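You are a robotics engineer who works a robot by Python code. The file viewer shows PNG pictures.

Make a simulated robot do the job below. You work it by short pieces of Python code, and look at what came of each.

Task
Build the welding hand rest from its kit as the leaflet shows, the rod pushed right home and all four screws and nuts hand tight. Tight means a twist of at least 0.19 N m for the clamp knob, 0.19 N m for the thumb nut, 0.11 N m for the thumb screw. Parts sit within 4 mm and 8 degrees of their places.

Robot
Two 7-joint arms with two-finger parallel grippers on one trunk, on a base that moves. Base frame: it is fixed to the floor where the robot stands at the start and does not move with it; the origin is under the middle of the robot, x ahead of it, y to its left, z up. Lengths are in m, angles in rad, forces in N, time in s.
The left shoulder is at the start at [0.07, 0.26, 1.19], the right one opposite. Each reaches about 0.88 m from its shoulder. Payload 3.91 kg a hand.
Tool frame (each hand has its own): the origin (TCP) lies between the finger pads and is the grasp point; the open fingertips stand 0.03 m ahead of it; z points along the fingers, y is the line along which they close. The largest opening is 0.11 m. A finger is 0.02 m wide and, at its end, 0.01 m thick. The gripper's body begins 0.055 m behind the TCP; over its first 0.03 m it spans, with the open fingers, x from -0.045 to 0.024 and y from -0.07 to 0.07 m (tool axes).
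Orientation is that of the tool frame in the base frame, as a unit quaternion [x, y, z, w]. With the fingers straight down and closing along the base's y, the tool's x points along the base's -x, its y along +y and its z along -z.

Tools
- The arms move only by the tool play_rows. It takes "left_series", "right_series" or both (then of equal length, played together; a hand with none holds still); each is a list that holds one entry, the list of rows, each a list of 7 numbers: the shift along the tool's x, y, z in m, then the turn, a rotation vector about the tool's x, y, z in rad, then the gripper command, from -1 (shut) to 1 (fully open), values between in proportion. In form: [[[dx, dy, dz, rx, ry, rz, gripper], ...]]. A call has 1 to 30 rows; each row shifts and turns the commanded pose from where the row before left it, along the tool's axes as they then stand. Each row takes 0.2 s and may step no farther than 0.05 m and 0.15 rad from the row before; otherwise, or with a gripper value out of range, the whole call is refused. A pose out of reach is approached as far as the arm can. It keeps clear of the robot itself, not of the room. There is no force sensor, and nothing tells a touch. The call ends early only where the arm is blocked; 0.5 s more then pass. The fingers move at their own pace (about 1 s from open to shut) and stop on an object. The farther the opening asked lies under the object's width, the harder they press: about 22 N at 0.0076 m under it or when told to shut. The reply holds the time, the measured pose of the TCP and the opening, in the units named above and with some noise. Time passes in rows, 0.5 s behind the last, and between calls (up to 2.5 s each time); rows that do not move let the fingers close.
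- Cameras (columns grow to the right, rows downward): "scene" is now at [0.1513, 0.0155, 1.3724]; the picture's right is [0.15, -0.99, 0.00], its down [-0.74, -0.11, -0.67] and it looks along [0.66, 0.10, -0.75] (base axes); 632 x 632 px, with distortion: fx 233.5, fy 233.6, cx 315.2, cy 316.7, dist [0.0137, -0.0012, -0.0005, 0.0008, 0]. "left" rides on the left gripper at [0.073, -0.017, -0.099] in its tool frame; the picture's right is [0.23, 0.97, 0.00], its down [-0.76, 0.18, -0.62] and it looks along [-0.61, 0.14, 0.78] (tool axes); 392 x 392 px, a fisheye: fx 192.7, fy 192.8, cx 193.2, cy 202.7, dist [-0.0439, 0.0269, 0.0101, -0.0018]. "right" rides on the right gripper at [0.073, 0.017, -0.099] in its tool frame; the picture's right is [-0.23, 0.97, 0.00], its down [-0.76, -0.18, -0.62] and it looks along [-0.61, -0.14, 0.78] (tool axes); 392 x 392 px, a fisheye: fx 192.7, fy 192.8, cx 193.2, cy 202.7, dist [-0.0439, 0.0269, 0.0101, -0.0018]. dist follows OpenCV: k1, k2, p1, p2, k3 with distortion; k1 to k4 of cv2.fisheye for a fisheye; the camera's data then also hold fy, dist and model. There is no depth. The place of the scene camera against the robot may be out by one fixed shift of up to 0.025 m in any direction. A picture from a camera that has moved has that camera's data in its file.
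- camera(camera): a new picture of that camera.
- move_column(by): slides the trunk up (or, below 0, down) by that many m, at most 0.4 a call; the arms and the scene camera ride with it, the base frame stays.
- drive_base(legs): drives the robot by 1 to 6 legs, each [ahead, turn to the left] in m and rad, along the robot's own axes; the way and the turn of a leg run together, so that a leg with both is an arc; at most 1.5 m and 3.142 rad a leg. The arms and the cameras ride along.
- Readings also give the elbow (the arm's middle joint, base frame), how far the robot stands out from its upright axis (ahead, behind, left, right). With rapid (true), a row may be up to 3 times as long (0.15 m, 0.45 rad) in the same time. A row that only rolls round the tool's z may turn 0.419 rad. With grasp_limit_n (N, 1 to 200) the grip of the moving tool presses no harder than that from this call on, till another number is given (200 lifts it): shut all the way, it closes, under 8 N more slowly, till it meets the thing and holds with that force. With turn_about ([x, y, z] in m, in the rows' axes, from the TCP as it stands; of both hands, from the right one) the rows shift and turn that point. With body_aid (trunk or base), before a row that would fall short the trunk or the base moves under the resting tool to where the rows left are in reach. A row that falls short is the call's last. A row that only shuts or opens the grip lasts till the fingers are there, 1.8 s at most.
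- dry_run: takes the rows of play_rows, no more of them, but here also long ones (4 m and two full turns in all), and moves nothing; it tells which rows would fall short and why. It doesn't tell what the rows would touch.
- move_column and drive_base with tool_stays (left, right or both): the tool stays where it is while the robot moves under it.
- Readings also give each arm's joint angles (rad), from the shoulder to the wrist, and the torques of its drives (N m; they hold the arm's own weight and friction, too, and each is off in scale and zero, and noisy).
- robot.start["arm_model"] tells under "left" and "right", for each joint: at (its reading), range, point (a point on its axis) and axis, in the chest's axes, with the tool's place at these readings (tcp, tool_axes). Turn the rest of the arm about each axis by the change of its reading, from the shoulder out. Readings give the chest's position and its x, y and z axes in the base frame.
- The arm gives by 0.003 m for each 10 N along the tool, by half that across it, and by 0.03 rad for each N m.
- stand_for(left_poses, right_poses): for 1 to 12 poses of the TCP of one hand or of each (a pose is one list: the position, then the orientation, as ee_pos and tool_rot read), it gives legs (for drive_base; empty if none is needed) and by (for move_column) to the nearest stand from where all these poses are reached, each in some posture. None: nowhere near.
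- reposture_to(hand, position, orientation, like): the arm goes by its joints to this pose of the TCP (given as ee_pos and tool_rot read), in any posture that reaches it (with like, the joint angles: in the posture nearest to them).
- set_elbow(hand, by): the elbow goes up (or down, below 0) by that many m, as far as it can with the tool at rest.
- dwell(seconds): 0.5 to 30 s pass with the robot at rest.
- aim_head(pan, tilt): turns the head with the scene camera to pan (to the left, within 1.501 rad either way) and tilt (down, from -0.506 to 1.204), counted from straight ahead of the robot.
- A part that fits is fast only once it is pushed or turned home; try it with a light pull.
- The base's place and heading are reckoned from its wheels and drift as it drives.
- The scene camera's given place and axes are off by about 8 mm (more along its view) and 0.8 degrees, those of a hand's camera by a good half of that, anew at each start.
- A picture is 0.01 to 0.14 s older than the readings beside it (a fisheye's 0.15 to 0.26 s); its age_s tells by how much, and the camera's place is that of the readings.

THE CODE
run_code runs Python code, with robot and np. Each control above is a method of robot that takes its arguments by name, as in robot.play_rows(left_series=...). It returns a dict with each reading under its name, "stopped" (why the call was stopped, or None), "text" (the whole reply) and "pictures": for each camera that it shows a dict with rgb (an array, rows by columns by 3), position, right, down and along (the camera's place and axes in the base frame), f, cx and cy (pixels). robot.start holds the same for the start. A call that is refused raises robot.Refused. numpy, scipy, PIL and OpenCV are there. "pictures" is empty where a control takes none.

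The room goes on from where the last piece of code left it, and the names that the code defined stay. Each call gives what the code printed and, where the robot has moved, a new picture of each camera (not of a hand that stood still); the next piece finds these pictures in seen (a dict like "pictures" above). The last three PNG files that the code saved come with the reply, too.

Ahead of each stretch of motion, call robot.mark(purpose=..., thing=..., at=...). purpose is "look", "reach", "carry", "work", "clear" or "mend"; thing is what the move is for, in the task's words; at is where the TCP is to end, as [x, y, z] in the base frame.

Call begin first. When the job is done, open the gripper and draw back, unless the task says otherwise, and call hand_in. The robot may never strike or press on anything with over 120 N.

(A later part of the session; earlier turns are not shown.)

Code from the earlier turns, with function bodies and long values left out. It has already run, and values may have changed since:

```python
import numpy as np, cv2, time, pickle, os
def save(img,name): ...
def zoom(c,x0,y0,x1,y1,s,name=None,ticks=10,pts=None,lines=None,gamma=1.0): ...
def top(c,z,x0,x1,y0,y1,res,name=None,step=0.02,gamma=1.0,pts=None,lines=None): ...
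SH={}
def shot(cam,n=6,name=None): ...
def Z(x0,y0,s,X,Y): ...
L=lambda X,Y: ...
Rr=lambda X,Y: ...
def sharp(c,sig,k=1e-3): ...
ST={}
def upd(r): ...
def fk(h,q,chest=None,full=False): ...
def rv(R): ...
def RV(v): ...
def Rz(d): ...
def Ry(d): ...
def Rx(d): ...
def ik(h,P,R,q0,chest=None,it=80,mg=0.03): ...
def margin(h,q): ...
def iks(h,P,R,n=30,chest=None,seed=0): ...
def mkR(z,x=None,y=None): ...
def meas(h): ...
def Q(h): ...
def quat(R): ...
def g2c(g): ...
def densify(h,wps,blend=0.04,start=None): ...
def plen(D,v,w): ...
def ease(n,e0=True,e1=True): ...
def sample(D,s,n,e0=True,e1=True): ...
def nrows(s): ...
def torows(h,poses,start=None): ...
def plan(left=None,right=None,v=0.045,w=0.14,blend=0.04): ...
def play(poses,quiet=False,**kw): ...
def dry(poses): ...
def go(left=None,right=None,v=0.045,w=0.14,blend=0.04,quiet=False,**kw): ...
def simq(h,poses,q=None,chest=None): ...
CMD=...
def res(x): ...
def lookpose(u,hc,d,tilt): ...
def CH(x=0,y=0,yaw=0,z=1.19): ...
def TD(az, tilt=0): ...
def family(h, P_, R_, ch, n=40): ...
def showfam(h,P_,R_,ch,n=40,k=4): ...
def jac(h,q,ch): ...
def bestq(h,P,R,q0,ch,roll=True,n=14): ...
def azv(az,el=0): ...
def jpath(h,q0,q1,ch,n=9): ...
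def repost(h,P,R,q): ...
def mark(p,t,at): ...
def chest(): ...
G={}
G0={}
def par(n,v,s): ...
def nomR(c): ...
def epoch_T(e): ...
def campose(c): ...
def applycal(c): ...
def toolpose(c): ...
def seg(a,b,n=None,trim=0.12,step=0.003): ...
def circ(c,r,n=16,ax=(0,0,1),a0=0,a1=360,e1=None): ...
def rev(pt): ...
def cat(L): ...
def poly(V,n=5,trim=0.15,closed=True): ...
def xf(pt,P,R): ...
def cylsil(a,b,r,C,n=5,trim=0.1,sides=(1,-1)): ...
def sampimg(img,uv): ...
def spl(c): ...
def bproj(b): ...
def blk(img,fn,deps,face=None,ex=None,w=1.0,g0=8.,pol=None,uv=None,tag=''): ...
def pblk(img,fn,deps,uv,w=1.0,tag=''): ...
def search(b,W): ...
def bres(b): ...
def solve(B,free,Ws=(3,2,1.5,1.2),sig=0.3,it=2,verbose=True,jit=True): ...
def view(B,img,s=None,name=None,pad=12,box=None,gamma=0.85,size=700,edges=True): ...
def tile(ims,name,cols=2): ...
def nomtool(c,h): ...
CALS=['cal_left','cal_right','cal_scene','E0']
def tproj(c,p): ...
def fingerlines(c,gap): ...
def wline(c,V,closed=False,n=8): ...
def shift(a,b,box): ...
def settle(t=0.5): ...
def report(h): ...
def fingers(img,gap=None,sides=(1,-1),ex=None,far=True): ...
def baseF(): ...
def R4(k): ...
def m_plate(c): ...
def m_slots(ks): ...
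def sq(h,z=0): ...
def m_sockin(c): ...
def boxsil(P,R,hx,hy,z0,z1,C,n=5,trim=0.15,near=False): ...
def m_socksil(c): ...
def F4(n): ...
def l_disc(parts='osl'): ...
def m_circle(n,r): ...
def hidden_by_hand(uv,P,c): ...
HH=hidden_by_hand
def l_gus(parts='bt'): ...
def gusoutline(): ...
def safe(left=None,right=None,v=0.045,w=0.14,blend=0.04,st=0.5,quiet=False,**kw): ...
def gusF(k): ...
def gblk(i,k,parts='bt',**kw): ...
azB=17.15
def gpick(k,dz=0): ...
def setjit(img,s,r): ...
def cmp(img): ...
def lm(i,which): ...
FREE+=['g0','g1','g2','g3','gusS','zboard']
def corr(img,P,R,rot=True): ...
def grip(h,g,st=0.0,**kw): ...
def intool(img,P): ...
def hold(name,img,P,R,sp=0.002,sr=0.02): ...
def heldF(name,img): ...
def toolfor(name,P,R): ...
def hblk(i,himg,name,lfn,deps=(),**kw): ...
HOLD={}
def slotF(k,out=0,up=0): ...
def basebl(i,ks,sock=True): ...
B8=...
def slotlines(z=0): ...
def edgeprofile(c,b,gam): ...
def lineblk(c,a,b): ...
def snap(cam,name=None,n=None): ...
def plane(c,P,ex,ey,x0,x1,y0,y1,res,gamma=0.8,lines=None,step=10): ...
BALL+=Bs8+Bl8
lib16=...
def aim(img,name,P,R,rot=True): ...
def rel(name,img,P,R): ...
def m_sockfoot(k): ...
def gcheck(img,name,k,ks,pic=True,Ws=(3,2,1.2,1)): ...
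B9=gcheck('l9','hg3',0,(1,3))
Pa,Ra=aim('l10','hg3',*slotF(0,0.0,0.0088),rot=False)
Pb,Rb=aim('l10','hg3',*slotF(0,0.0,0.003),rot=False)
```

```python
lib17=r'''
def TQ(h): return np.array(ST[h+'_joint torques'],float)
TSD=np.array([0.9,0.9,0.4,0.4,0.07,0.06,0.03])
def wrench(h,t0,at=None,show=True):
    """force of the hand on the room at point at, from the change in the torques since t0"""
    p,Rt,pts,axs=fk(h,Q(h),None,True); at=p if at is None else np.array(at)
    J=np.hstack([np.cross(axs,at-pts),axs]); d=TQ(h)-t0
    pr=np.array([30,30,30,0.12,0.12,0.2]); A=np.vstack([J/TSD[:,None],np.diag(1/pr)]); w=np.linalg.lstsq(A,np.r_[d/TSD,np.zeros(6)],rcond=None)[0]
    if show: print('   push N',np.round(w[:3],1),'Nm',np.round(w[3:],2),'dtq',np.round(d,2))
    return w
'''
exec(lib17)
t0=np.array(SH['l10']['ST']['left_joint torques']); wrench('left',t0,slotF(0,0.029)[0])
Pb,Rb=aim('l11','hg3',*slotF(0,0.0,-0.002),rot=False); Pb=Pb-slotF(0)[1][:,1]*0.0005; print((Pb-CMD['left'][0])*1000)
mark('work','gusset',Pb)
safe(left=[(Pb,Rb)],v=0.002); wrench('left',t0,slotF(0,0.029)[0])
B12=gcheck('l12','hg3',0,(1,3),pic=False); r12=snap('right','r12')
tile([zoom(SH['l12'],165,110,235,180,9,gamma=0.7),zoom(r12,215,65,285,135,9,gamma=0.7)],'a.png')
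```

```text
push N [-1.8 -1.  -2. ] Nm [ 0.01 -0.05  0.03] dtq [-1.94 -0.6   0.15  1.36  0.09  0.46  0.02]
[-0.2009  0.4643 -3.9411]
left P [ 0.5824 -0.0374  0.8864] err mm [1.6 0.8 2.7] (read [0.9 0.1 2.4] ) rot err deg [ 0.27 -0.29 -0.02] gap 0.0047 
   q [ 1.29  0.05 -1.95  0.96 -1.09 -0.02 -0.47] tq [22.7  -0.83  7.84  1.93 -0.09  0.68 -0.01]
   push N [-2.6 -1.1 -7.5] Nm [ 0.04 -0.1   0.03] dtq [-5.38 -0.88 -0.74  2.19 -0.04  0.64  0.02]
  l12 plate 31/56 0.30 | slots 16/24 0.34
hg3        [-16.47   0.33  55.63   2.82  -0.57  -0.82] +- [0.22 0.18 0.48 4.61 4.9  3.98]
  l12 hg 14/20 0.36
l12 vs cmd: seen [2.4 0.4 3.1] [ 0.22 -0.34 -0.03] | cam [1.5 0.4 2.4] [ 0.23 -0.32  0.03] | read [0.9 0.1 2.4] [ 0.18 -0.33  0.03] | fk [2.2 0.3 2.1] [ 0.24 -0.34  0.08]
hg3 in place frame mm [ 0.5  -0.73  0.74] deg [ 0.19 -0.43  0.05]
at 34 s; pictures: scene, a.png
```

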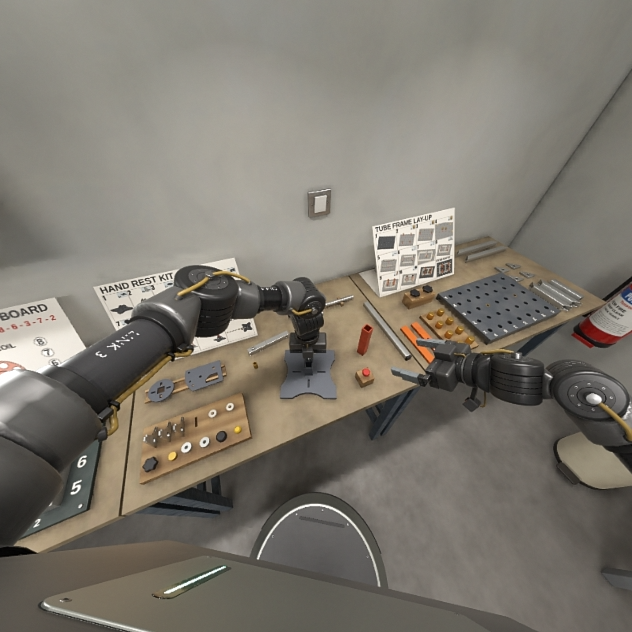

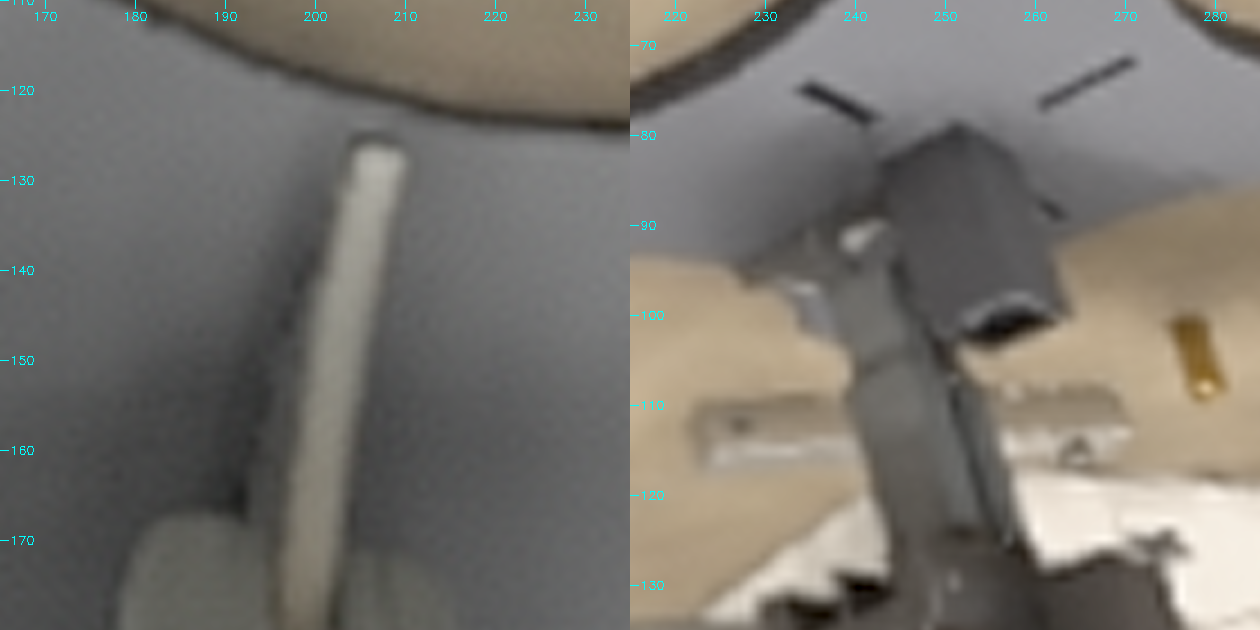

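```python
Pb=CMD['left'][0]+np.array([0.0005,0.0001,-0.003])
safe(left=[(Pb,None)],v=0.002); wrench('left',t0,slotF(0,0.029)[0])
B13=gcheck('l13','hg3',0,(1,3),pic=False)
print(shift(SH['l12'],SH['l13'],(105,75,180,130)),shift(SH['l12'],SH['l13'],(235,110,305,160)),shift(SH['l12'],SH['l13'],(198,122,215,150)))
```

```text
left P [ 0.5823 -0.0374  0.8863] err mm [1.1 0.7 5.6] (read [0.5 0.  5.4] ) rot err deg [ 0.25 -0.27 -0.01] gap 0.0047 
   q [ 1.29  0.05 -1.96  0.95 -1.09 -0.02 -0.47] tq [19.02 -1.04  6.36  1.83  0.07  0.68 -0.02]
   push N [ -1.9  -1.4 -15.8] Nm [ 0.05 -0.1   0.02] dtq [-9.06 -1.09 -2.22  2.09  0.12  0.64  0.01]
  l13 plate 31/56 0.27 | slots 16/24 0.33
hg3        [-16.5    0.24  55.66   2.32  -0.57  -1.39] +- [0.22 0.18 0.48 4.61 4.9  4.01]
  l13 hg 14/20 0.37
l13 vs cmd: seen [1.9 0.3 6.1] [ 0.24 -0.34 -0.06] | cam [ 1.  -0.3  5.3] [ 0.24 -0.31  0.01] | read [0.5 0.  5.4] [ 0.18 -0.33  0.03] | fk [ 1.4 -1.7  4.7] [ 0.28 -0.34  0.01]
hg3 in place frame mm [ 0.45 -0.6   0.74] deg [ 0.19 -0.44  0.06]
[-0.0161 -0.0228] [0.0054 0.0119] [0.0159 0.0174]
at 35 s; pictures: scene
```

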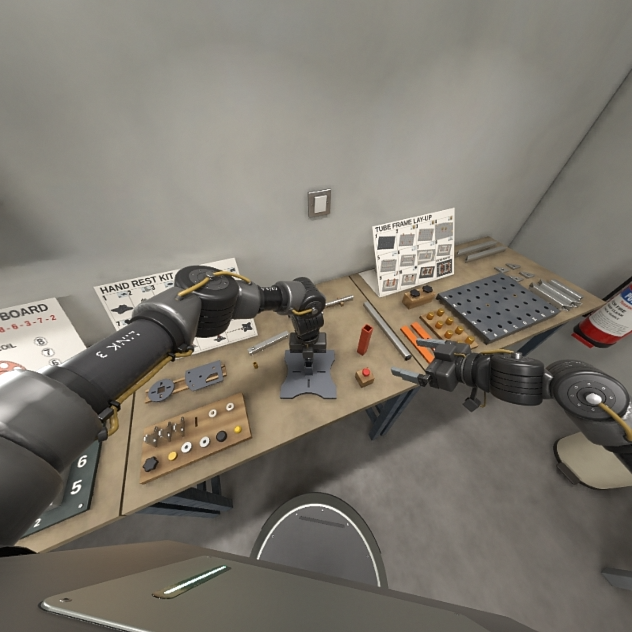

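```python
BALL+=B9+B13
OFFG=np.array([0.0003,0.0011,0.0018])   # seen minus commanded at the rack
def next_gusset(k,img,unload=0.005):
    P0,R0,_=CMD['left']
    mark('clear','gusset',P0+[0,0,0.06])
    play({'left':[(P0+[0,0,unload*0.6],R0,0.02),(P0+[0,0,unload],R0,0.02),(P0+[0,0,unload+0.001],R0,0.02)]},True) if False else None
    pl=[(P0+[0,0,unload*0.7],R0,0.02),(P0+[0,0,unload],R0,0.02),(P0+[0,0,unload+0.002],R0,0.02)]
    Pt=gpick(k)-OFFG
    rest=plan(left=None,right=None) if False else None
    old=CMD['left']; CMD['left']=pl[-1]
    p2=plan(left=[(P0+[0,0,0.085],R0,0.02,0.03),(Pt+[0,0,0.075],TD(azB),0.02,0.03),(Pt+[0,0,0.03],TD(azB),0.02)])['left']; 
    CMD['left']=p2[-1]; p3=plan(left=[(Pt,TD(azB),0.02)],v=0.014)['left']; CMD['left']=old
    allp={'left':pl+p2+p3}; assert 'every row' in dry(allp)['text']
    play({'left':pl+p2[:3]},True); mark('reach','gusset',Pt); play({'left':p2[3:]+p3},True); settle(); report('left')
    snap('left',img)
    B=[gblk(img,j,pol=[0,0.4,1]) for j in range(k+1)]+lm(img,['washA','washB','nutA'])
    solve(B,[],Ws=(3,2,1.2)); cmp(img); print('grasp point in tool',intool(img,gpick(k))*1000)
    return B
B14=next_gusset(2,'l14')
tile([view(B14,'l14',size=900,edges=False,box=(90,100,300,230))],'a.png',1)
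```

```text
21 rows: every row is in reach
left P [0.398  0.3344 0.893 ] err mm [ 0.5  1.7 -0.1] (read [ 0.5  0.6 -0.4] ) rot err deg [-0.17 -0.11 -0.2 ] gap 0.0196 
   q [ 1.12  1.16 -1.95  2.03 -0.89 -0.49 -0.31] tq [12.17  5.58  7.53  3.31  0.02  0.06 -0.03]
  l14 g0 29/30 0.43 | g1 30/30 0.41 | g2 28/30 0.60 | washA 16/16 0.27 | washB 16/16 0.19 | nutA 7/16 0.19
l14 vs cmd: seen [0.7 0.5 1.2] [-0.1  -0.12 -0.13] | cam [0.6 0.5 0.2] [-0.08 -0.1  -0.19] | read [ 0.5  0.6 -0.4] [ 0.02 -0.11 -0.13] | fk [ 0.9 -0.7  1.1] [-0.08 -0.08 -0.25]
grasp point in tool [-0.2324 -0.6663 -0.5829]
at 41 s; pictures: scene, left, a.png
```

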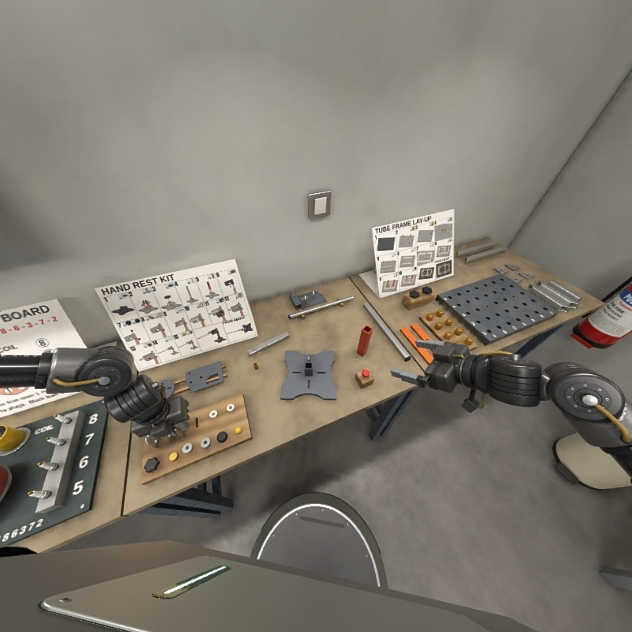

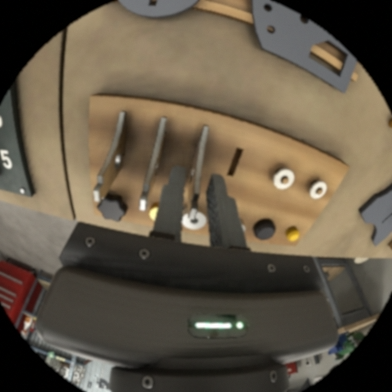

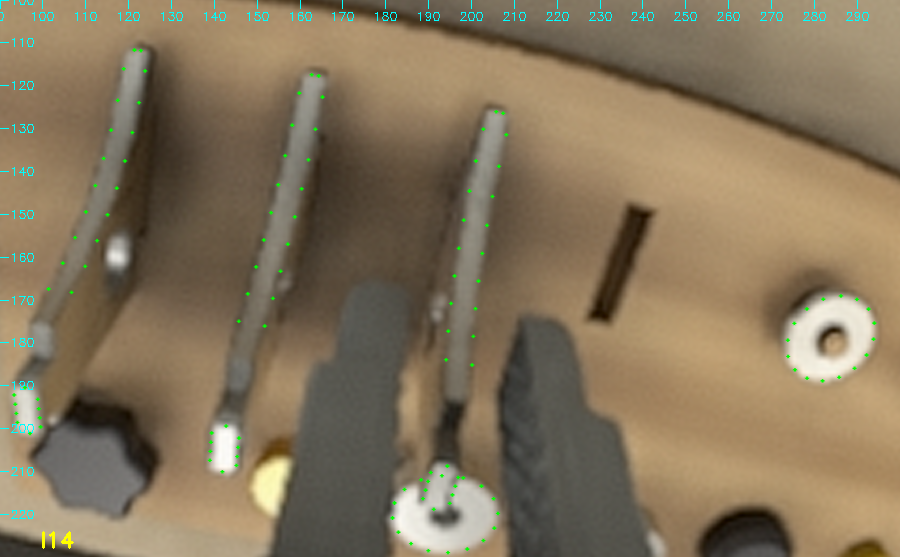

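```python
OFFS=np.array([0.0015,0.0007,0.0006])
def take_and_carry(k,img,slot,name):
    hold(name,img,*gusF(k),sp=[0.0005,0.0,0.0003],sr=0.0); G[name][1]=G0[name][1]=0; HOLD[name]=np.diag([1.,-1,-1])
    grip('left',0.0)
    P0,R0,_=CMD['left']; az=np.degrees(G['base'][3])+90*(slot if slot<3 else -1)
    mark('carry','gusset',toolfor(name,*slotF(slot))[0])
    Pa=toolfor(name,*slotF(slot,0.005,0.085))[0]-OFFS; Pb=toolfor(name,*slotF(slot,0.004,0.04))[0]-OFFS; Pc=toolfor(name,*slotF(slot,0.002,0.012))[0]-OFFS
    old=CMD['left']
    p1=plan(left=[(P0+[0,0,0.014],None,None,0)],v=0.009)['left']; CMD['left']=p1[-1]
    mid=(P0+Pa)/2; mid[2]=0.975
    p2=plan(left=[(P0+[0,0,0.07],None,None,0.03),(mid,TD((az+azB)/2),None,0.05),(Pa,TD(az),None,0.02),(Pb,TD(az))])['left']; CMD['left']=p2[-1]
    p3=plan(left=[(Pc,TD(az))],v=0.012)['left']; CMD['left']=old
    pl={'left':p1+p2+p3}; assert 'every row' in dry(pl)['text']
    play(pl,True); settle(); report('left')
def gcheck(img,name,k,ks,pic=False,Ws=(4,3,2,1.2,1)):
    snap('left',img,24)
    ex=lambda uv,P,c:HH(uv,P,c)|((np.abs(uv[:,0]-(207-(uv[:,1]-126)*0.14))<7)&(uv[:,1]>122))
    B=[blk(img,m_plate,['base','baseS'],ex=ex,face=35,tag='plate')]
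    if ks: B.append(blk(img,m_slots(ks),['base','slot'],pol=[-1,-1,-1],tag='slots',w=0.7,ex=ex))
    solve(B,[],Ws=Ws)
    Bh=[hblk(img,img,name,lambda c:tuple(a[-2:] for a in l_gus('b')),['gusS'],g0=6,pol=[1,1,0.7],tag='toe')]
    solve(Bh,[name],Ws=(1.5,1),jit=False,verbose=False); cmp(img); rel(name,img,*slotF(k))
    if pic: tile([view(B+Bh,img,size=800)],'a.png',1)
    return B
take_and_carry(2,'l14',3,'hg2')
B15=gcheck('l15','hg2',3,(2,),pic=True); print(G['hg2']*1000)
```

```text
left P [0.3979 0.3348 0.8928] err mm [ 0.5  2.1 -0.3] (read [ 0.6  1.  -0.5] ) rot err deg [-0.14 -0.08 -0.18] gap 0.0047 
   q [ 1.12  1.16 -1.95  2.02 -0.89 -0.49 -0.31] tq [13.15  4.72  7.58  3.49 -0.01  0.09  0.02]
24 rows: every row is in reach
left P [ 0.5485 -0.0678  0.8965] err mm [-0.8 -1.5 -0.5] (read [ 1.1 -0.2 -3. ] ) rot err deg [-0.14 -0.03  0.2 ] gap 0.0047 
   q [ 1.33  0.   -2.03  1.07 -1.05 -0.   -1.88] tq [27.7   0.07  8.67 -0.37 -0.03  0.07 -0.03]
  l15 plate 33/56 0.33 | slots 3/12 0.50
l15 vs cmd: seen [ 0.7 -1.2 -1.8] [-0.2  -0.07  0.11] | cam [ 0.4 -1.  -1.7] [-0.21 -0.07  0.18] | read [ 1.1 -0.2 -3. ] [-0.25 -0.07  0.19] | fk [ 1.  -1.2 -1.6] [-0.24 -0.11  0.15]
hg2 in place frame mm [ 4.46 -0.54  9.52] deg [ 0.09 -0.19  0.11]
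[-16.0549   0.      55.4157   0.       0.       0.    ]
at 47 s; pictures: scene, left, a.png
```

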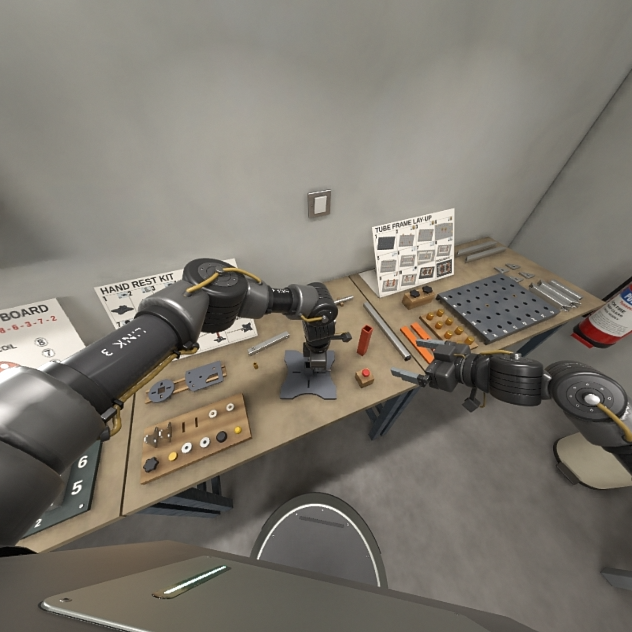

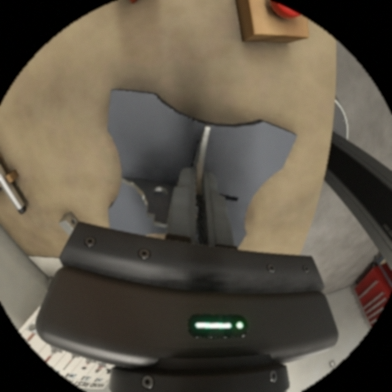

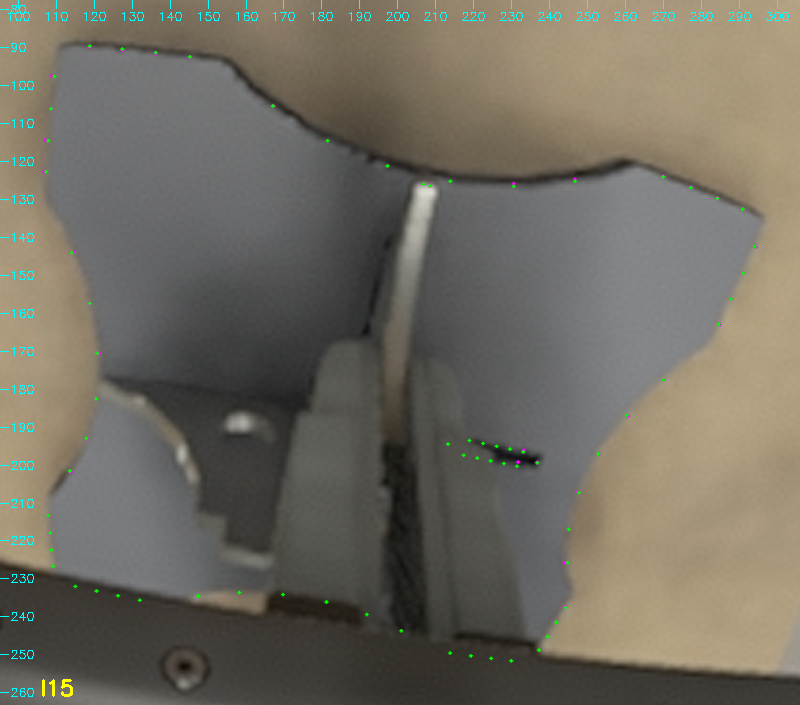

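```python
def seat(img,name,slot,ks,i0):
    d,_=rel(name,img,*slotF(slot))
    n=0
    while (abs(d[0]-0.5)>0.7 or abs(d[1]+0.1)>0.7) and n<2:
        Pb,Rb=aim(img,name,*slotF(slot,0.0005,0.0092),rot=False)
        safe(left=[(Pb,Rb)],v=0.004,quiet=True); img='l%d'%(i0+n); gcheck(img,name,slot,ks); d,_=rel(name,img,*slotF(slot)); n+=1
    if abs(d[0]-0.5)>1.0 or abs(d[1]+0.1)>1.0: print('not lined up'); return None
    t0=TQ('left')
    Pa,Ra=aim(img,name,*slotF(slot,0.0005,0.0085),rot=False); Pb,Rb=aim(img,name,*slotF(slot,0.0005,-0.0025),rot=False)
    mark('work','gusset',Pb)
    safe(left=[(Pa,Ra,None,0),(Pb,Rb)],v=0.003); wrench('left',t0,slotF(slot,0.029)[0])
    return gcheck('l%d'%(i0+2),name,slot,ks)
B18=seat('l15','hg2',3,(),16)
```

```text
hg2 in place frame mm [ 4.46 -0.54  9.52] deg [ 0.09 -0.19  0.11]
  l16 plate 35/56 0.34
l16 vs cmd: seen [ 0.4 -1.4 -0.3] [-0.22 -0.01  0.15] | cam [ 0.1 -1.4 -0.3] [-0.23 -0.01  0.2 ] | read [ 0.6 -1.5 -0.1] [-0.25 -0.07  0.19] | fk [ 0.2 -1.6 -0.2] [-0.26  0.06  0.15]
hg2 in place frame mm [ 0.8  -0.31 10.71] deg [ 0.03 -0.21  0.15]
hg2 in place frame mm [ 0.8  -0.31 10.71] deg [ 0.03 -0.21  0.15]
left P [ 0.549  -0.0631  0.8856] err mm [-1.6 -0.9  2.1] (read [0.1 0.  0.8] ) rot err deg [-0.31 -0.12  0.19] gap 0.0047 
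   q [ 1.31  0.01 -2.04  1.05 -1.03 -0.   -1.9 ] tq [22.53  1.37  4.71 -1.   -0.65 -0.07  0.  ]
   push N [  0.4   1.7 -13.2] Nm [-0.03  0.06  0.04] dtq [-5.09  1.63 -4.08 -0.57 -0.65 -0.15  0.04]
  l18 plate 34/56 0.30
l18 vs cmd: seen [-0.1 -1.1  2.3] [-0.34 -0.05  0.15] | cam [-0.4 -0.4  1.4] [-0.35 -0.06  0.22] | read [0.1 0.  0.8] [-0.32  0.02  0.19] | fk [ 0.2 -0.4  1.4] [-0.4  -0.07  0.29]
hg2 in place frame mm [ 0.4  -0.56 -0.01] deg [ 0.08 -0.34  0.15]
at 51 s; pictures: scene, left
```

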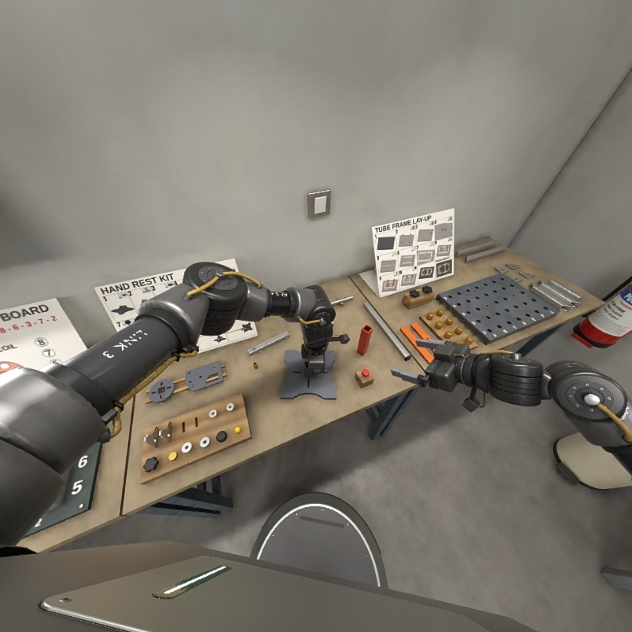

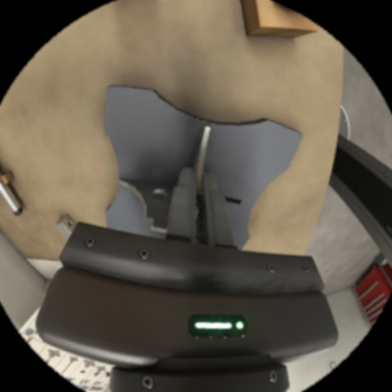

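```python
BALL+=B14+B18
OFFG=np.array([0.0006,0.0005,0.0012])
B19=next_gusset(1,'l19',unload=0.003)
```

```text
26 rows: every row is in reach
left P [0.3861 0.3677 0.8928] err mm [-0.5  0.7 -0.9] (read [-0.9  0.4 -0.1] ) rot err deg [-0.05 -0.02 -0.08] gap 0.0197 
   q [ 1.13  1.25 -2.    2.03 -0.82 -0.47 -0.41] tq [10.98  5.44  7.25  3.08 -0.01  0.05 -0.04]
  l19 g0 30/30 0.56 | g1 30/30 0.54 | washA 16/16 0.16 | washB 16/16 0.18 | nutA 0/16 0.00
l19 vs cmd: seen [-0.6  0.1  0.3] [-0.09 -0.05  0.04] | cam [-0.3  0.3 -0.5] [-0.07 -0.06 -0.02] | read [-0.9  0.4 -0.1] [-0.11 -0.02 -0.01] | fk [ 0.5 -0.1 -0.5] [-0.05 -0.15  0.02]
grasp point in tool [ 1.3025 -0.0089 -0.9169]
at 57 s; pictures: scene, left
```

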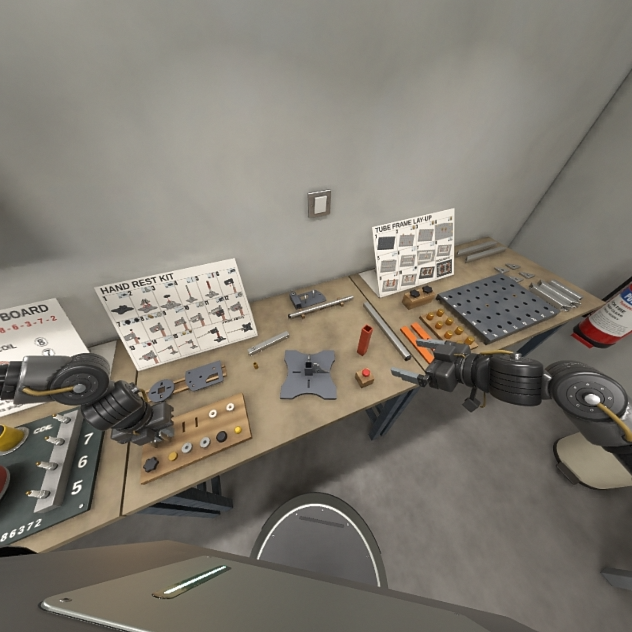

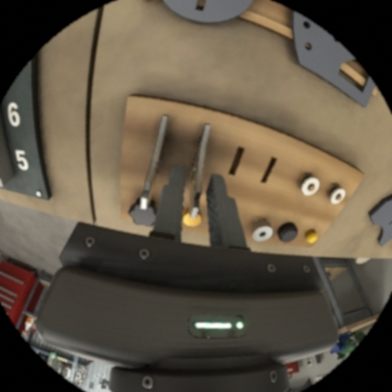

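```python
OFFS=np.array([0.0008,-0.0005,-0.0005])
take_and_carry(1,'l19',2,'hg1')
B20=gcheck('l20','hg1',2,(),pic=False); print(G['hg1']*1000)
```

```text
left P [0.3863 0.3678 0.8927] err mm [-0.3  0.8 -1. ] (read [-0.8  0.5 -0.2] ) rot err deg [-0.04 -0.01 -0.08] gap 0.0046 
   q [ 1.13  1.25 -2.    2.03 -0.82 -0.47 -0.41] tq [10.88  5.35  7.08  3.33 -0.02  0.04  0.  ]
30 rows: every row is in reach
left P [ 0.5245 -0.0288  0.8977] err mm [ 0.9  2.2 -0.1] (read [ 1.8  1.  -1.5] ) rot err deg [ 0.07 -0.29  0.1 ] gap 0.0046 
   q [ 1.24  0.16 -1.81  1.27 -1.19 -0.23  2.81] tq [26.41  0.24 10.01  1.64 -0.04  0.09 -0.03]
  l20 plate 23/56 0.34
l20 vs cmd: seen [ 0.6  1.6 -0.1] [ 0.03 -0.32  0.11] | cam [ 1.5  2.  -0.8] [ 0.04 -0.32  0.11] | read [ 1.8  1.  -1.5] [-0.02 -0.34  0.17] | fk [ 1.8  2.8 -0.8] [ 0.08 -0.34  0.06]
hg1 in place frame mm [ 2.25 -2.16 12.45] deg [-0.07  0.32  0.11]
[-14.5349   0.      55.0919   0.       0.       0.    ]
at 65 s; pictures: scene, left
```

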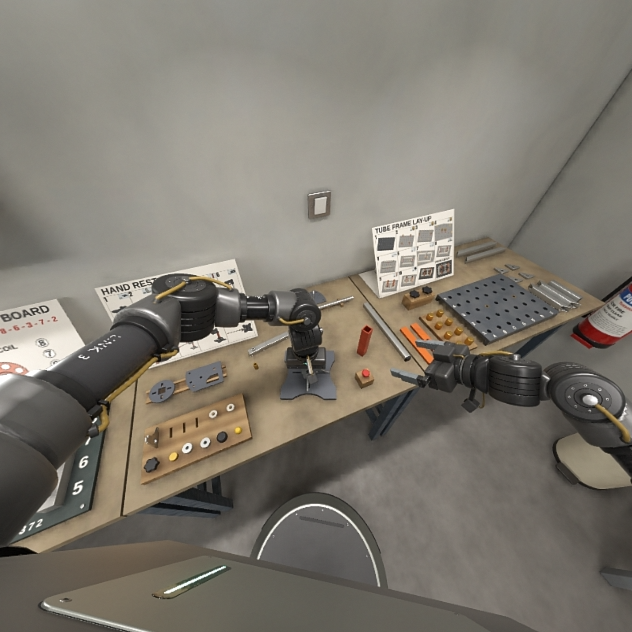

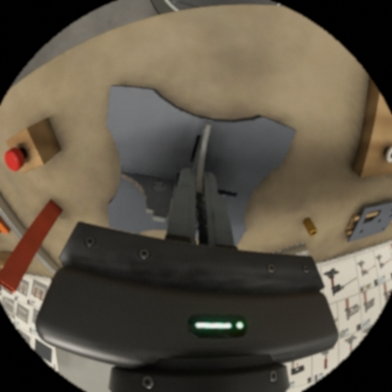

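```python
def gcheck(img,name,k,ks,pic=False,Ws=(4,3,2,1.2,1)):
    snap('left',img,24)
    ex=lambda uv,P,c:HH(uv,P,c)|((np.abs(uv[:,0]-(207-(uv[:,1]-126)*0.14))<7)&(uv[:,1]>122))
    B=[blk(img,m_plate,['base','baseS'],ex=ex,tag='plate',pol=None)]
    solve(B,[],Ws=Ws)
    Bh=[hblk(img,img,name,lambda c:tuple(a[-2:] for a in l_gus('b')),['gusS'],g0=6,pol=[1,1,0.7],tag='toe')]
    solve(Bh,[name],Ws=(1.5,1),jit=False,verbose=False); cmp(img); rel(name,img,*slotF(k))
    if pic: tile([view(B+Bh,img,size=800)],'a.png',1)
    return B
B23=seat('l20','hg1',2,(),21)
tile([view(B23,'l23',size=700)],'a.png',1) if B23 else None
```

```text
hg1 in place frame mm [ 2.25 -2.16 12.45] deg [-0.07  0.32  0.11]
  l21 plate 38/56 0.31
l21 vs cmd: seen [-0.   1.3  0.2] [ 0.01 -0.31  0.01] | cam [ 0.2  1.4 -0.3] [-0.01 -0.32  0.08] | read [ 0.4  1.  -0.2] [-0.02 -0.34  0.17] | fk [ 0.6  1.7 -0.4] [ 0.03 -0.23  0.02]
hg1 in place frame mm [1.15 0.44 9.51] deg [-0.04  0.31  0.01]
hg1 in place frame mm [1.15 0.44 9.51] deg [-0.04  0.31  0.01]
left P [ 0.5248 -0.0328  0.8844] err mm [-1.   0.1  1.8] (read [ 0.5 -0.3  1.3] ) rot err deg [ 0.1  -0.23  0.  ] gap 0.0046 
   q [ 1.22  0.14 -1.82  1.21 -1.17 -0.23  2.78] tq [20.79 -0.55  7.5   1.97  0.11  0.35 -0.01]
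   push N [ -1.7  -0.7 -11. ] Nm [ 0.02 -0.04  0.01] dtq [-5.64 -0.8  -2.28  0.38  0.12  0.25  0.03]
  l23 plate 36/56 0.24
l23 vs cmd: seen [-0.5  0.4  3.5] [ 0.11 -0.24  0.06] | cam [-0.1 -0.2  2.6] [ 0.09 -0.24  0.08] | read [ 0.5 -0.3  1.3] [ 0.1  -0.23  0.17] | fk [ 0.2 -0.3  4.6] [ 0.06 -0.26  0.06]
hg1 in place frame mm [0.89 0.83 0.74] deg [-0.13  0.23  0.06]
at 68 s; pictures: scene, left, a.png
```

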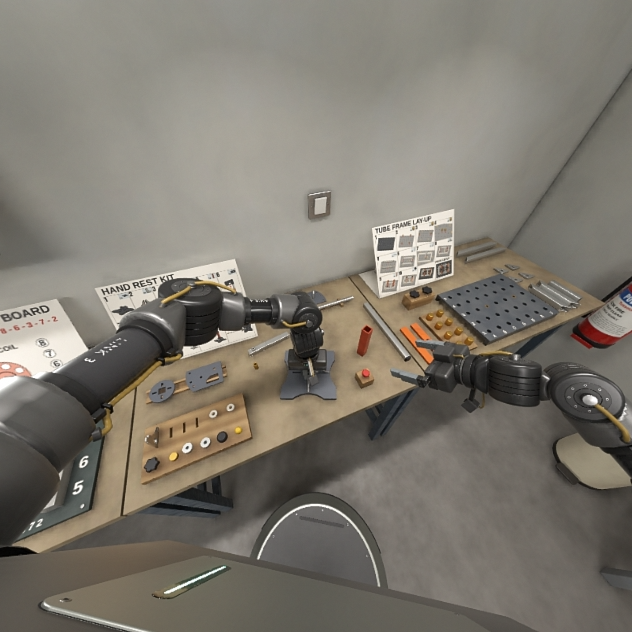

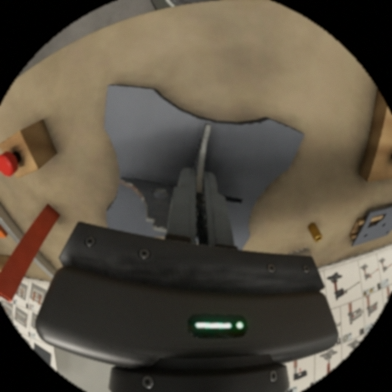

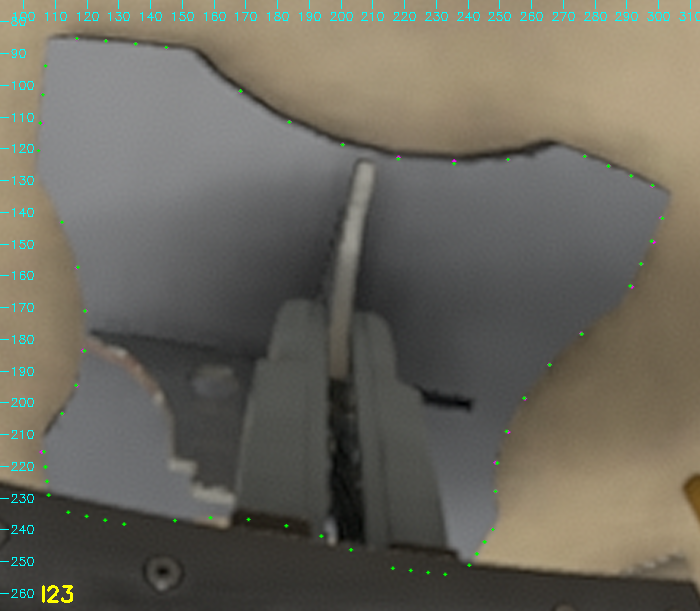

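```python
BALL+=B19+B23
OFFG=np.array([-0.0003,0.0002,0.0005])
B24=next_gusset(0,'l24',unload=0.003)
d=intool('l24',gpick(0))*1000
if np.abs(d[:2]).max()<1.6 and abs(d[1])<1.1:
    OFFS=np.array([0.0008,0.0002,-0.0005])
    take_and_carry(0,'l24',1,'hg0')
    B25=gcheck('l25','hg0',1,()); print(G['hg0']*1000)
```

```text
31 rows: every row is in reach
left P [0.3767 0.3996 0.8954] err mm [-0.7 -0.6  1.1] (read [-0.5 -0.4 -0.2] ) rot err deg [-0.26  0.06 -0.04] gap 0.02 
   q [ 1.21  1.32 -2.14  2.   -0.72 -0.42 -0.51] tq [10.13  5.26  6.89  2.9   0.    0.05 -0.01]
  l24 g0 30/30 0.57 | washA 16/16 0.12 | washB 16/16 0.19 | nutA 11/16 0.11
l24 vs cmd: seen [-0.5 -0.5  0.6] [-0.17  0.05  0.04] | cam [-0.9 -0.6  0.3] [-0.23  0.05 -0.04] | read [-0.5 -0.4 -0.2] [-0.23 -0.03 -0.13] | fk [-1.6 -0.7 -0.1] [-0.21  0.11  0.03]
grasp point in tool [ 0.4319 -0.6514  0.1034]
left P [0.3765 0.4003 0.8953] err mm [-0.9  0.   0.9] (read [-0.4 -0.2 -1.1] ) rot err deg [-0.13  0.11 -0.01] gap 0.0048 
   q [ 1.21  1.32 -2.14  2.   -0.73 -0.42 -0.51] tq [10.64  4.15  7.28  3.56  0.23  0.22  0.04]
20 rows: every row is in reach
left P [ 0.5568 -0.0035  0.8965] err mm [ 0.6  0.8 -2.4] (read [ 1.6  0.4 -2. ] ) rot err deg [-0.07 -0.24  0.09] gap 0.0048 
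   q [ 1.3   0.19 -1.92  1.22 -1.1  -0.13  1.18] tq [27.32  0.63  9.52  0.76 -0.07  0.08 -0.02]
  l25 plate 37/56 0.43
l25 vs cmd: seen [ 1.9  1.7 -1.6] [-0.05 -0.26  0.16] | cam [ 1.4  0.3 -2. ] [-0.06 -0.26  0.1 ] | read [ 1.6  0.4 -2. ] [-0.01 -0.16  0.11] | fk [ 2.1 -0.3 -1.8] [-0.1  -0.38  0.1 ]
hg0 in place frame mm [ 3.62 -1.21 10.94] deg [-0.26  0.02  0.16]
[-15.4256   0.      56.134    0.       0.       0.    ]
at 81 s; pictures: scene, left
```

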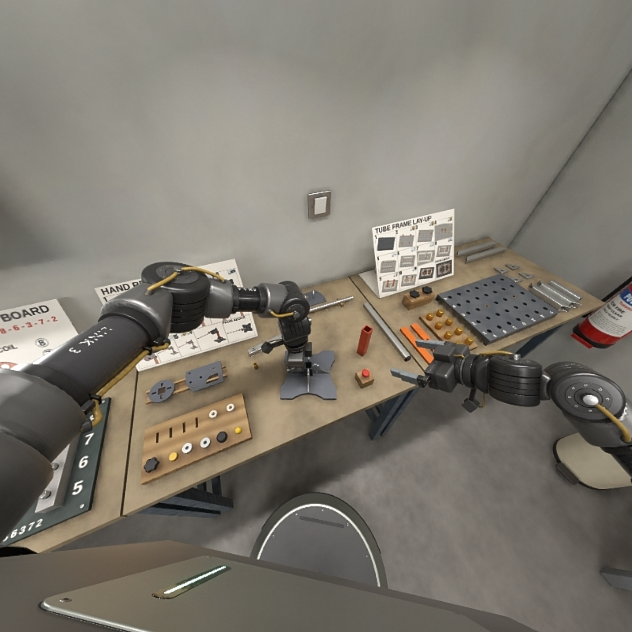

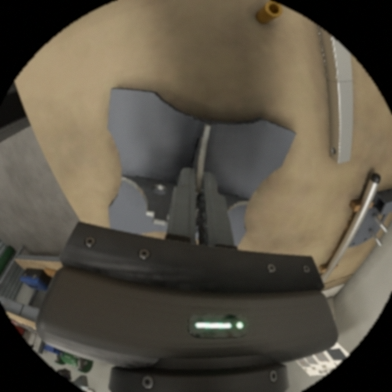

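```python
B28=seat('l25','hg0',1,(),26)
BALL+=B24+(B28 or [])
solve(BALL,FREE,Ws=(1.2,1.0),verbose=False)
for n in CALS+['fing','base','baseS','sock','disc','discS','gusS','zboard']: print(n,np.round(G[n]*1000,2))
Pd,Rd=F4('disc')
tile([plane(SH[i],Pd,-Rd[:,1],Rd[:,0],-55,55,-50,50,0.2) for i in('l0','l5','s0')],'a.png',3)
```

```text
hg0 in place frame mm [ 3.62 -1.21 10.94] deg [-0.26  0.02  0.16]
  l26 plate 38/56 0.38
l26 vs cmd: seen [ 2.   2.5 -1.5] [-0.1  -0.21  0.12] | cam [ 1.3  0.7 -2.1] [-0.13 -0.2   0.09] | read [ 1.9  0.4 -1.6] [-0.09 -0.08  0.11] | fk [ 1.3 -0.3 -2.2] [-0.19 -0.22  0.1 ]
hg0 in place frame mm [1.12 0.04 9.24] deg [-0.22  0.08  0.12]
hg0 in place frame mm [1.12 0.04 9.24] deg [-0.22  0.08  0.12]
left P [ 0.5557 -0.007   0.8869] err mm [1.  0.9 1.5] (read [ 0.8 -0.3  0.7] ) rot err deg [-0.14 -0.25  0.06] gap 0.0048 
   q [ 1.28  0.17 -1.92  1.18 -1.09 -0.13  1.17] tq [24.36 -0.03  8.84  1.69 -0.1   0.53 -0.02]
   push N [-2.  -0.3 -3.5] Nm [ 0.02 -0.05 -0.03] dtq [-2.91 -0.79 -0.6   1.1  -0.06  0.45  0.  ]
  l28 plate 36/56 0.33
l28 vs cmd: seen [1.5 2.2 1. ] [-0.01 -0.25  0.02] | cam [1.1 0.5 0.8] [-0.04 -0.22  0.1 ] | read [ 0.8 -0.3  0.7] [-0.01 -0.16  0.11] | fk [1.6 0.8 0.2] [ 0.02 -0.25  0.12]
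hg0 in place frame mm [ 0.44  0.45 -0.03] deg [-0.25 -0.02  0.02]
cal_left [-1.82 -2.27 -6.63  7.6  -0.78 -3.99]
cal_right [-0.35 -0.89  0.78 -2.69  6.    0.15]
cal_scene [ 7.5  -2.64 15.42 -2.27 -4.3   9.28]
E0 [-0.19  0.01  0.03  0.05 -0.06 -0.05]
fing [ 9.54 29.76  0.61]
base [ 553.7   -34.67  830.03 -100.29]
baseS [89.97 40.57 17.51]
sock [12.53  9.36 49.62]
disc [533.84 443.39 836.06 288.34]
discS [37.75 10.47 16.   28.    2.2 ]
gusS [ 4.28 56.75 50.    3.71 13.48  7.86  5.62 21.26]
zboard [839.01]
at 84 s; pictures: scene, left, a.png
```

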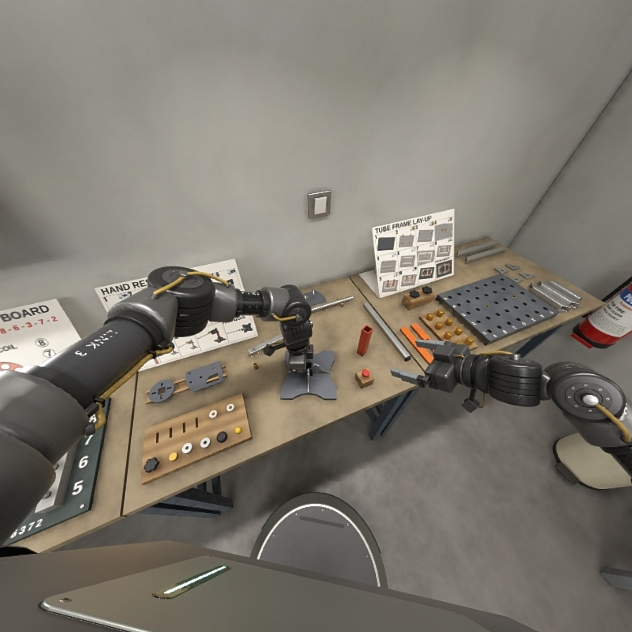

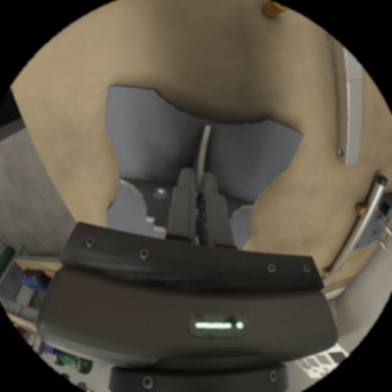

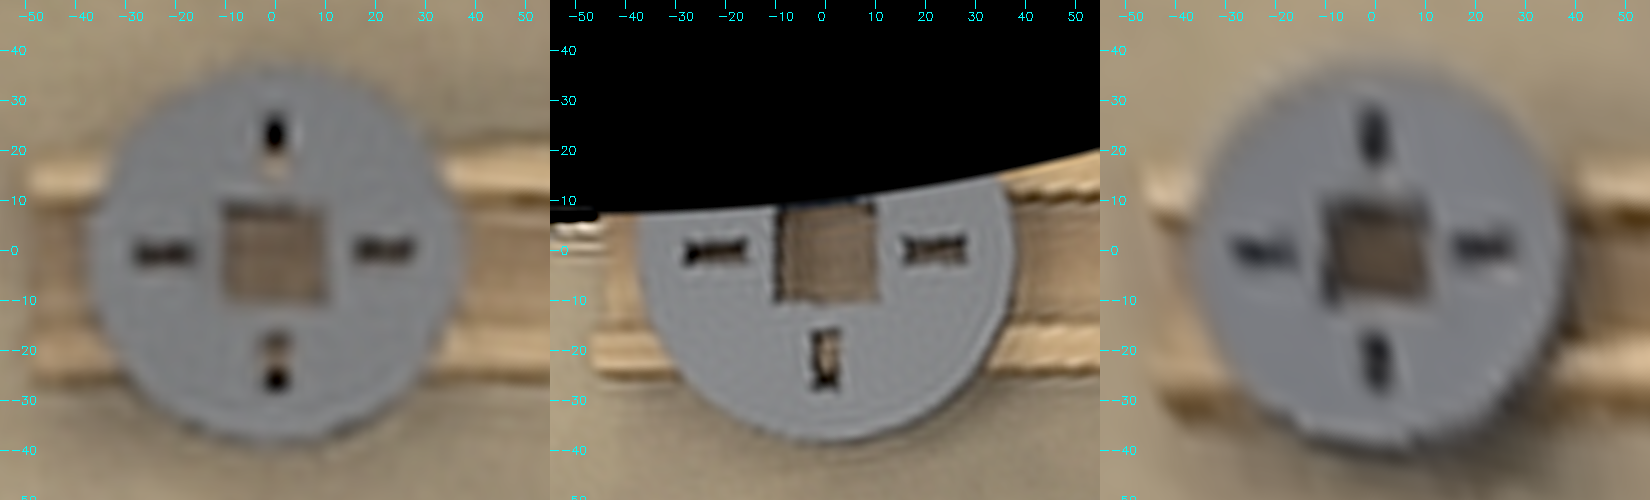

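```python
lib18=r'''
def chain(h,*segs):
    """segs: (waypoints, kwargs) planned one after the other; ('raw',poses) as they are"""
    old=CMD[h]; out=[]
    try:
        for w,kw in segs:
            p=kw if isinstance(w,str) else plan(**{h:w},**kw)[h]
            out.append(p); CMD[h]=p[-1]
    finally: CMD[h]=old
    return out
def check(pl):
    n=len(next(iter(pl.values()))); k=int(np.ceil(n/30)); idx=list(range(n-1,-1,-k))[::-1]
    t=robot.dry_run(**{h+'_series':[torows(h,[p[i] for i in idx])] for h,p in pl.items()})['text']
    if 'every row is in reach' not in t: raise RuntimeError('dry run (%d rows, every %d): '%(n,k)+t)
def run(h,parts,marks=None,st=0.5,**kw):
    """plays the parts; marks: {index of part: (purpose, thing, at)}"""
    check({h:sum(parts,[])}); marks=marks or {}; cuts=sorted(set([0]+list(marks)))+[len(parts)]
    for a,b in zip(cuts[:-1],cuts[1:]):
        if a in marks: mark(*marks[a])
        r=play({h:sum(parts[a:b],[])},True,**kw)
        if r['stopped'] or 'out of reach' in r['text']: print(r['text']); break
    if st: settle(st)
    report(h); return r
'''
exec(lib18)
P0,R0,_=CMD['left']; t0=TQ('left')
safe(left=[(P0+[0.0003,0,-0.003],None)],v=0.003,st=0,quiet=True); wrench('left',t0)
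P0,R0,_=CMD['left']; azD=np.degrees(G['disc'][3])+0.4+90; Pd=G['disc'][:3]+[0,0,0.030]
parts=chain('left',('raw',[(P0+[0,0,0.003],R0,0.02),(P0+[0,0,0.004],R0,0.02),(P0+[0,0,0.006],R0,0.02)]),
  ([(P0+[0,0,0.085],R0,0.022,0.03),(Pd+[0,-0.02,0.08],TD(azD),0.095,0.04),(Pd+[0,0,0.03],TD(azD),0.095)],{}),
  ([(Pd+[0,0,0.002],None)],dict(v=0.014)))
parts=[parts[0]+parts[1][:3],parts[1][3:]+parts[2]]
run('left',parts,{0:('clear','gusset',P0+[0,0,0.08]),1:('reach','collar',Pd)})
snap('left','l29')
B29=[blk('l29',lambda c:xf(l_disc('osl'),*F4('disc')),['disc','discS'],ex=HH,face=30,tag='disc')]
solve(B29,[],Ws=(4,2,1.2)); solve(BALL+B29,['disc','discS'],Ws=(1.2,1),verbose=False); print(G['disc']*1000,G['discS']*1000); cmp('l29'); print(intool('l29',G['disc'][:3])*1000)
tile([view(B29,'l29',size=800,pad=25)],'a.png',1)
```

```text
push N [ 0.8 -0.9 -9.1] Nm [ 0.    0.02 -0.02] dtq [-3.6  -0.48 -1.68 -0.48  0.27 -0.06 -0.02]
left P [0.5329 0.4459 0.8679] err mm [-0.9  2.6 -0.1] (read [-1.3  0.8 -0.5] ) rot err deg [-0.17 -0.06  0.23] gap 0.0945 
   q [ 1.17  1.11 -1.95  1.37 -0.82 -0.04  0.82] tq [16.06  5.38  8.43 -0.52 -0.09  0.13 -0.05]
  l29 disc 62/64 0.36
[533.9059 443.4811 835.8479 294.1353] [37.7407 10.5047 15.9271 27.7928  2.4429]
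l29 vs cmd: seen [-1.3  1.6  0.1] [-0.1  -0.04  0.29] | cam [-1.   1.8 -0.4] [-0.1  -0.03  0.3 ] | read [-1.3  0.8 -0.5] [0.   0.   0.33] | fk [-0.7  2.1 -0.6] [-0.12 -0.04  0.34]
[-1.8274  0.8573 32.3039]
at 91 s; pictures: scene, left, a.png
```

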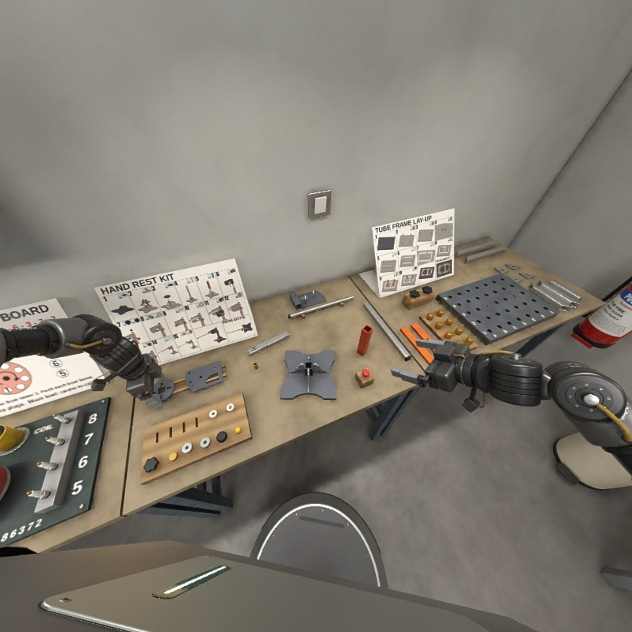

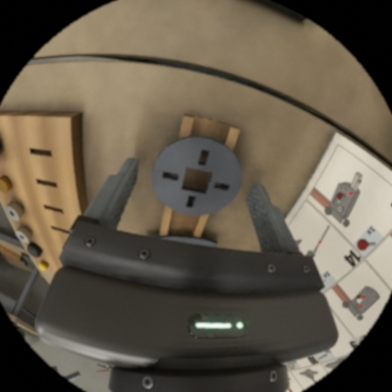

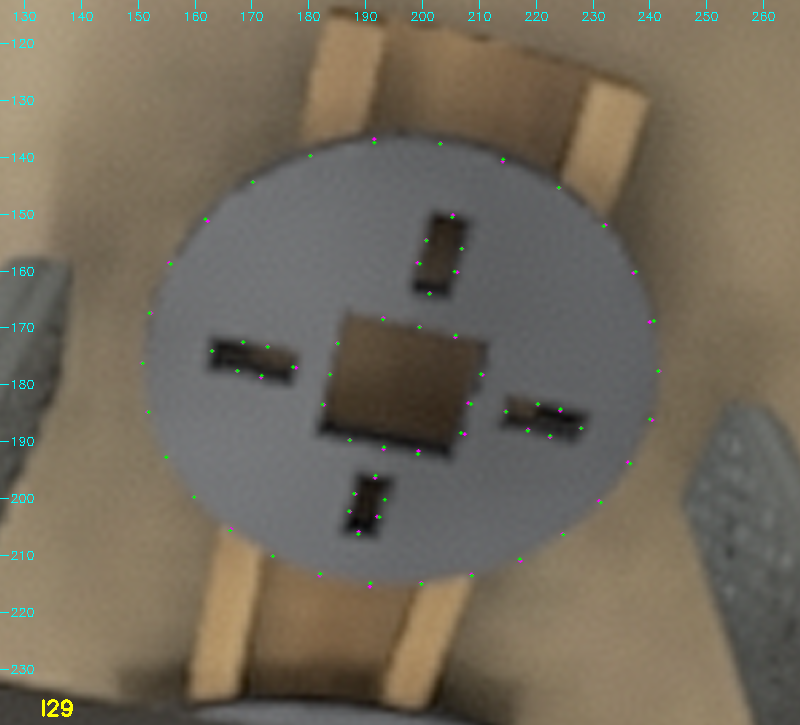

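```python
Pd,Rd=F4('disc')
P_,R_=corr('l29',Pd+[0,0,0.023],TD(np.degrees(G['disc'][3])+90))
safe(left=[(P_,R_,0.088)],v=0.006,st=0,quiet=True); grip('left',0.0,st=0.5)
snap('left','l30')
par('hd',[0,0,0.023,0,0,0],[0.002,0.0005,0.002,0.02,0.02,0.02]); HOLD['hd']=TD(90).T
def dblk(i): return [hblk(i,i,'hd',lambda c:l_disc('sl'),['discS'],ex=HH,pol=None,tag='holes'),hblk(i,i,'hd',lambda c:circ([0,0,0],G['discS'][0],16,a0=170,a1=370,e1=[1,0,0]),['discS'],ex=HH,tag='rim')]
B30=dblk('l30'); solve(B30,['hd'],Ws=(3,2,1.2),jit=False)
Pg,Rg=heldF('hd','l30'); print((Pg-Pd)*1000)
tile([view(B30,'l30',size=700,pad=25)],'a.png',1)
```

```text
left P [0.5333 0.4442 0.8579] err mm [-1.9  2.3 -0.9] (read [-0.8  1.8 -1.3] ) rot err deg [-0.32 -0.09  0.16] gap 0.0748 
   q [ 1.15  1.09 -1.95  1.35 -0.8  -0.03  0.81] tq [17.07  6.03  8.39 -0.25 -0.03  0.09 -0.01]
hd         [ 1.03 -0.11 22.63  3.42  5.02 -5.68] +- [0.31 0.1  0.48 5.86 6.97 3.54]
  l30 holes 36/36 0.34 | rim 12/16 0.26
[-0.3394  1.0723 -0.7416]
at 94 s; pictures: scene, left, a.png
```

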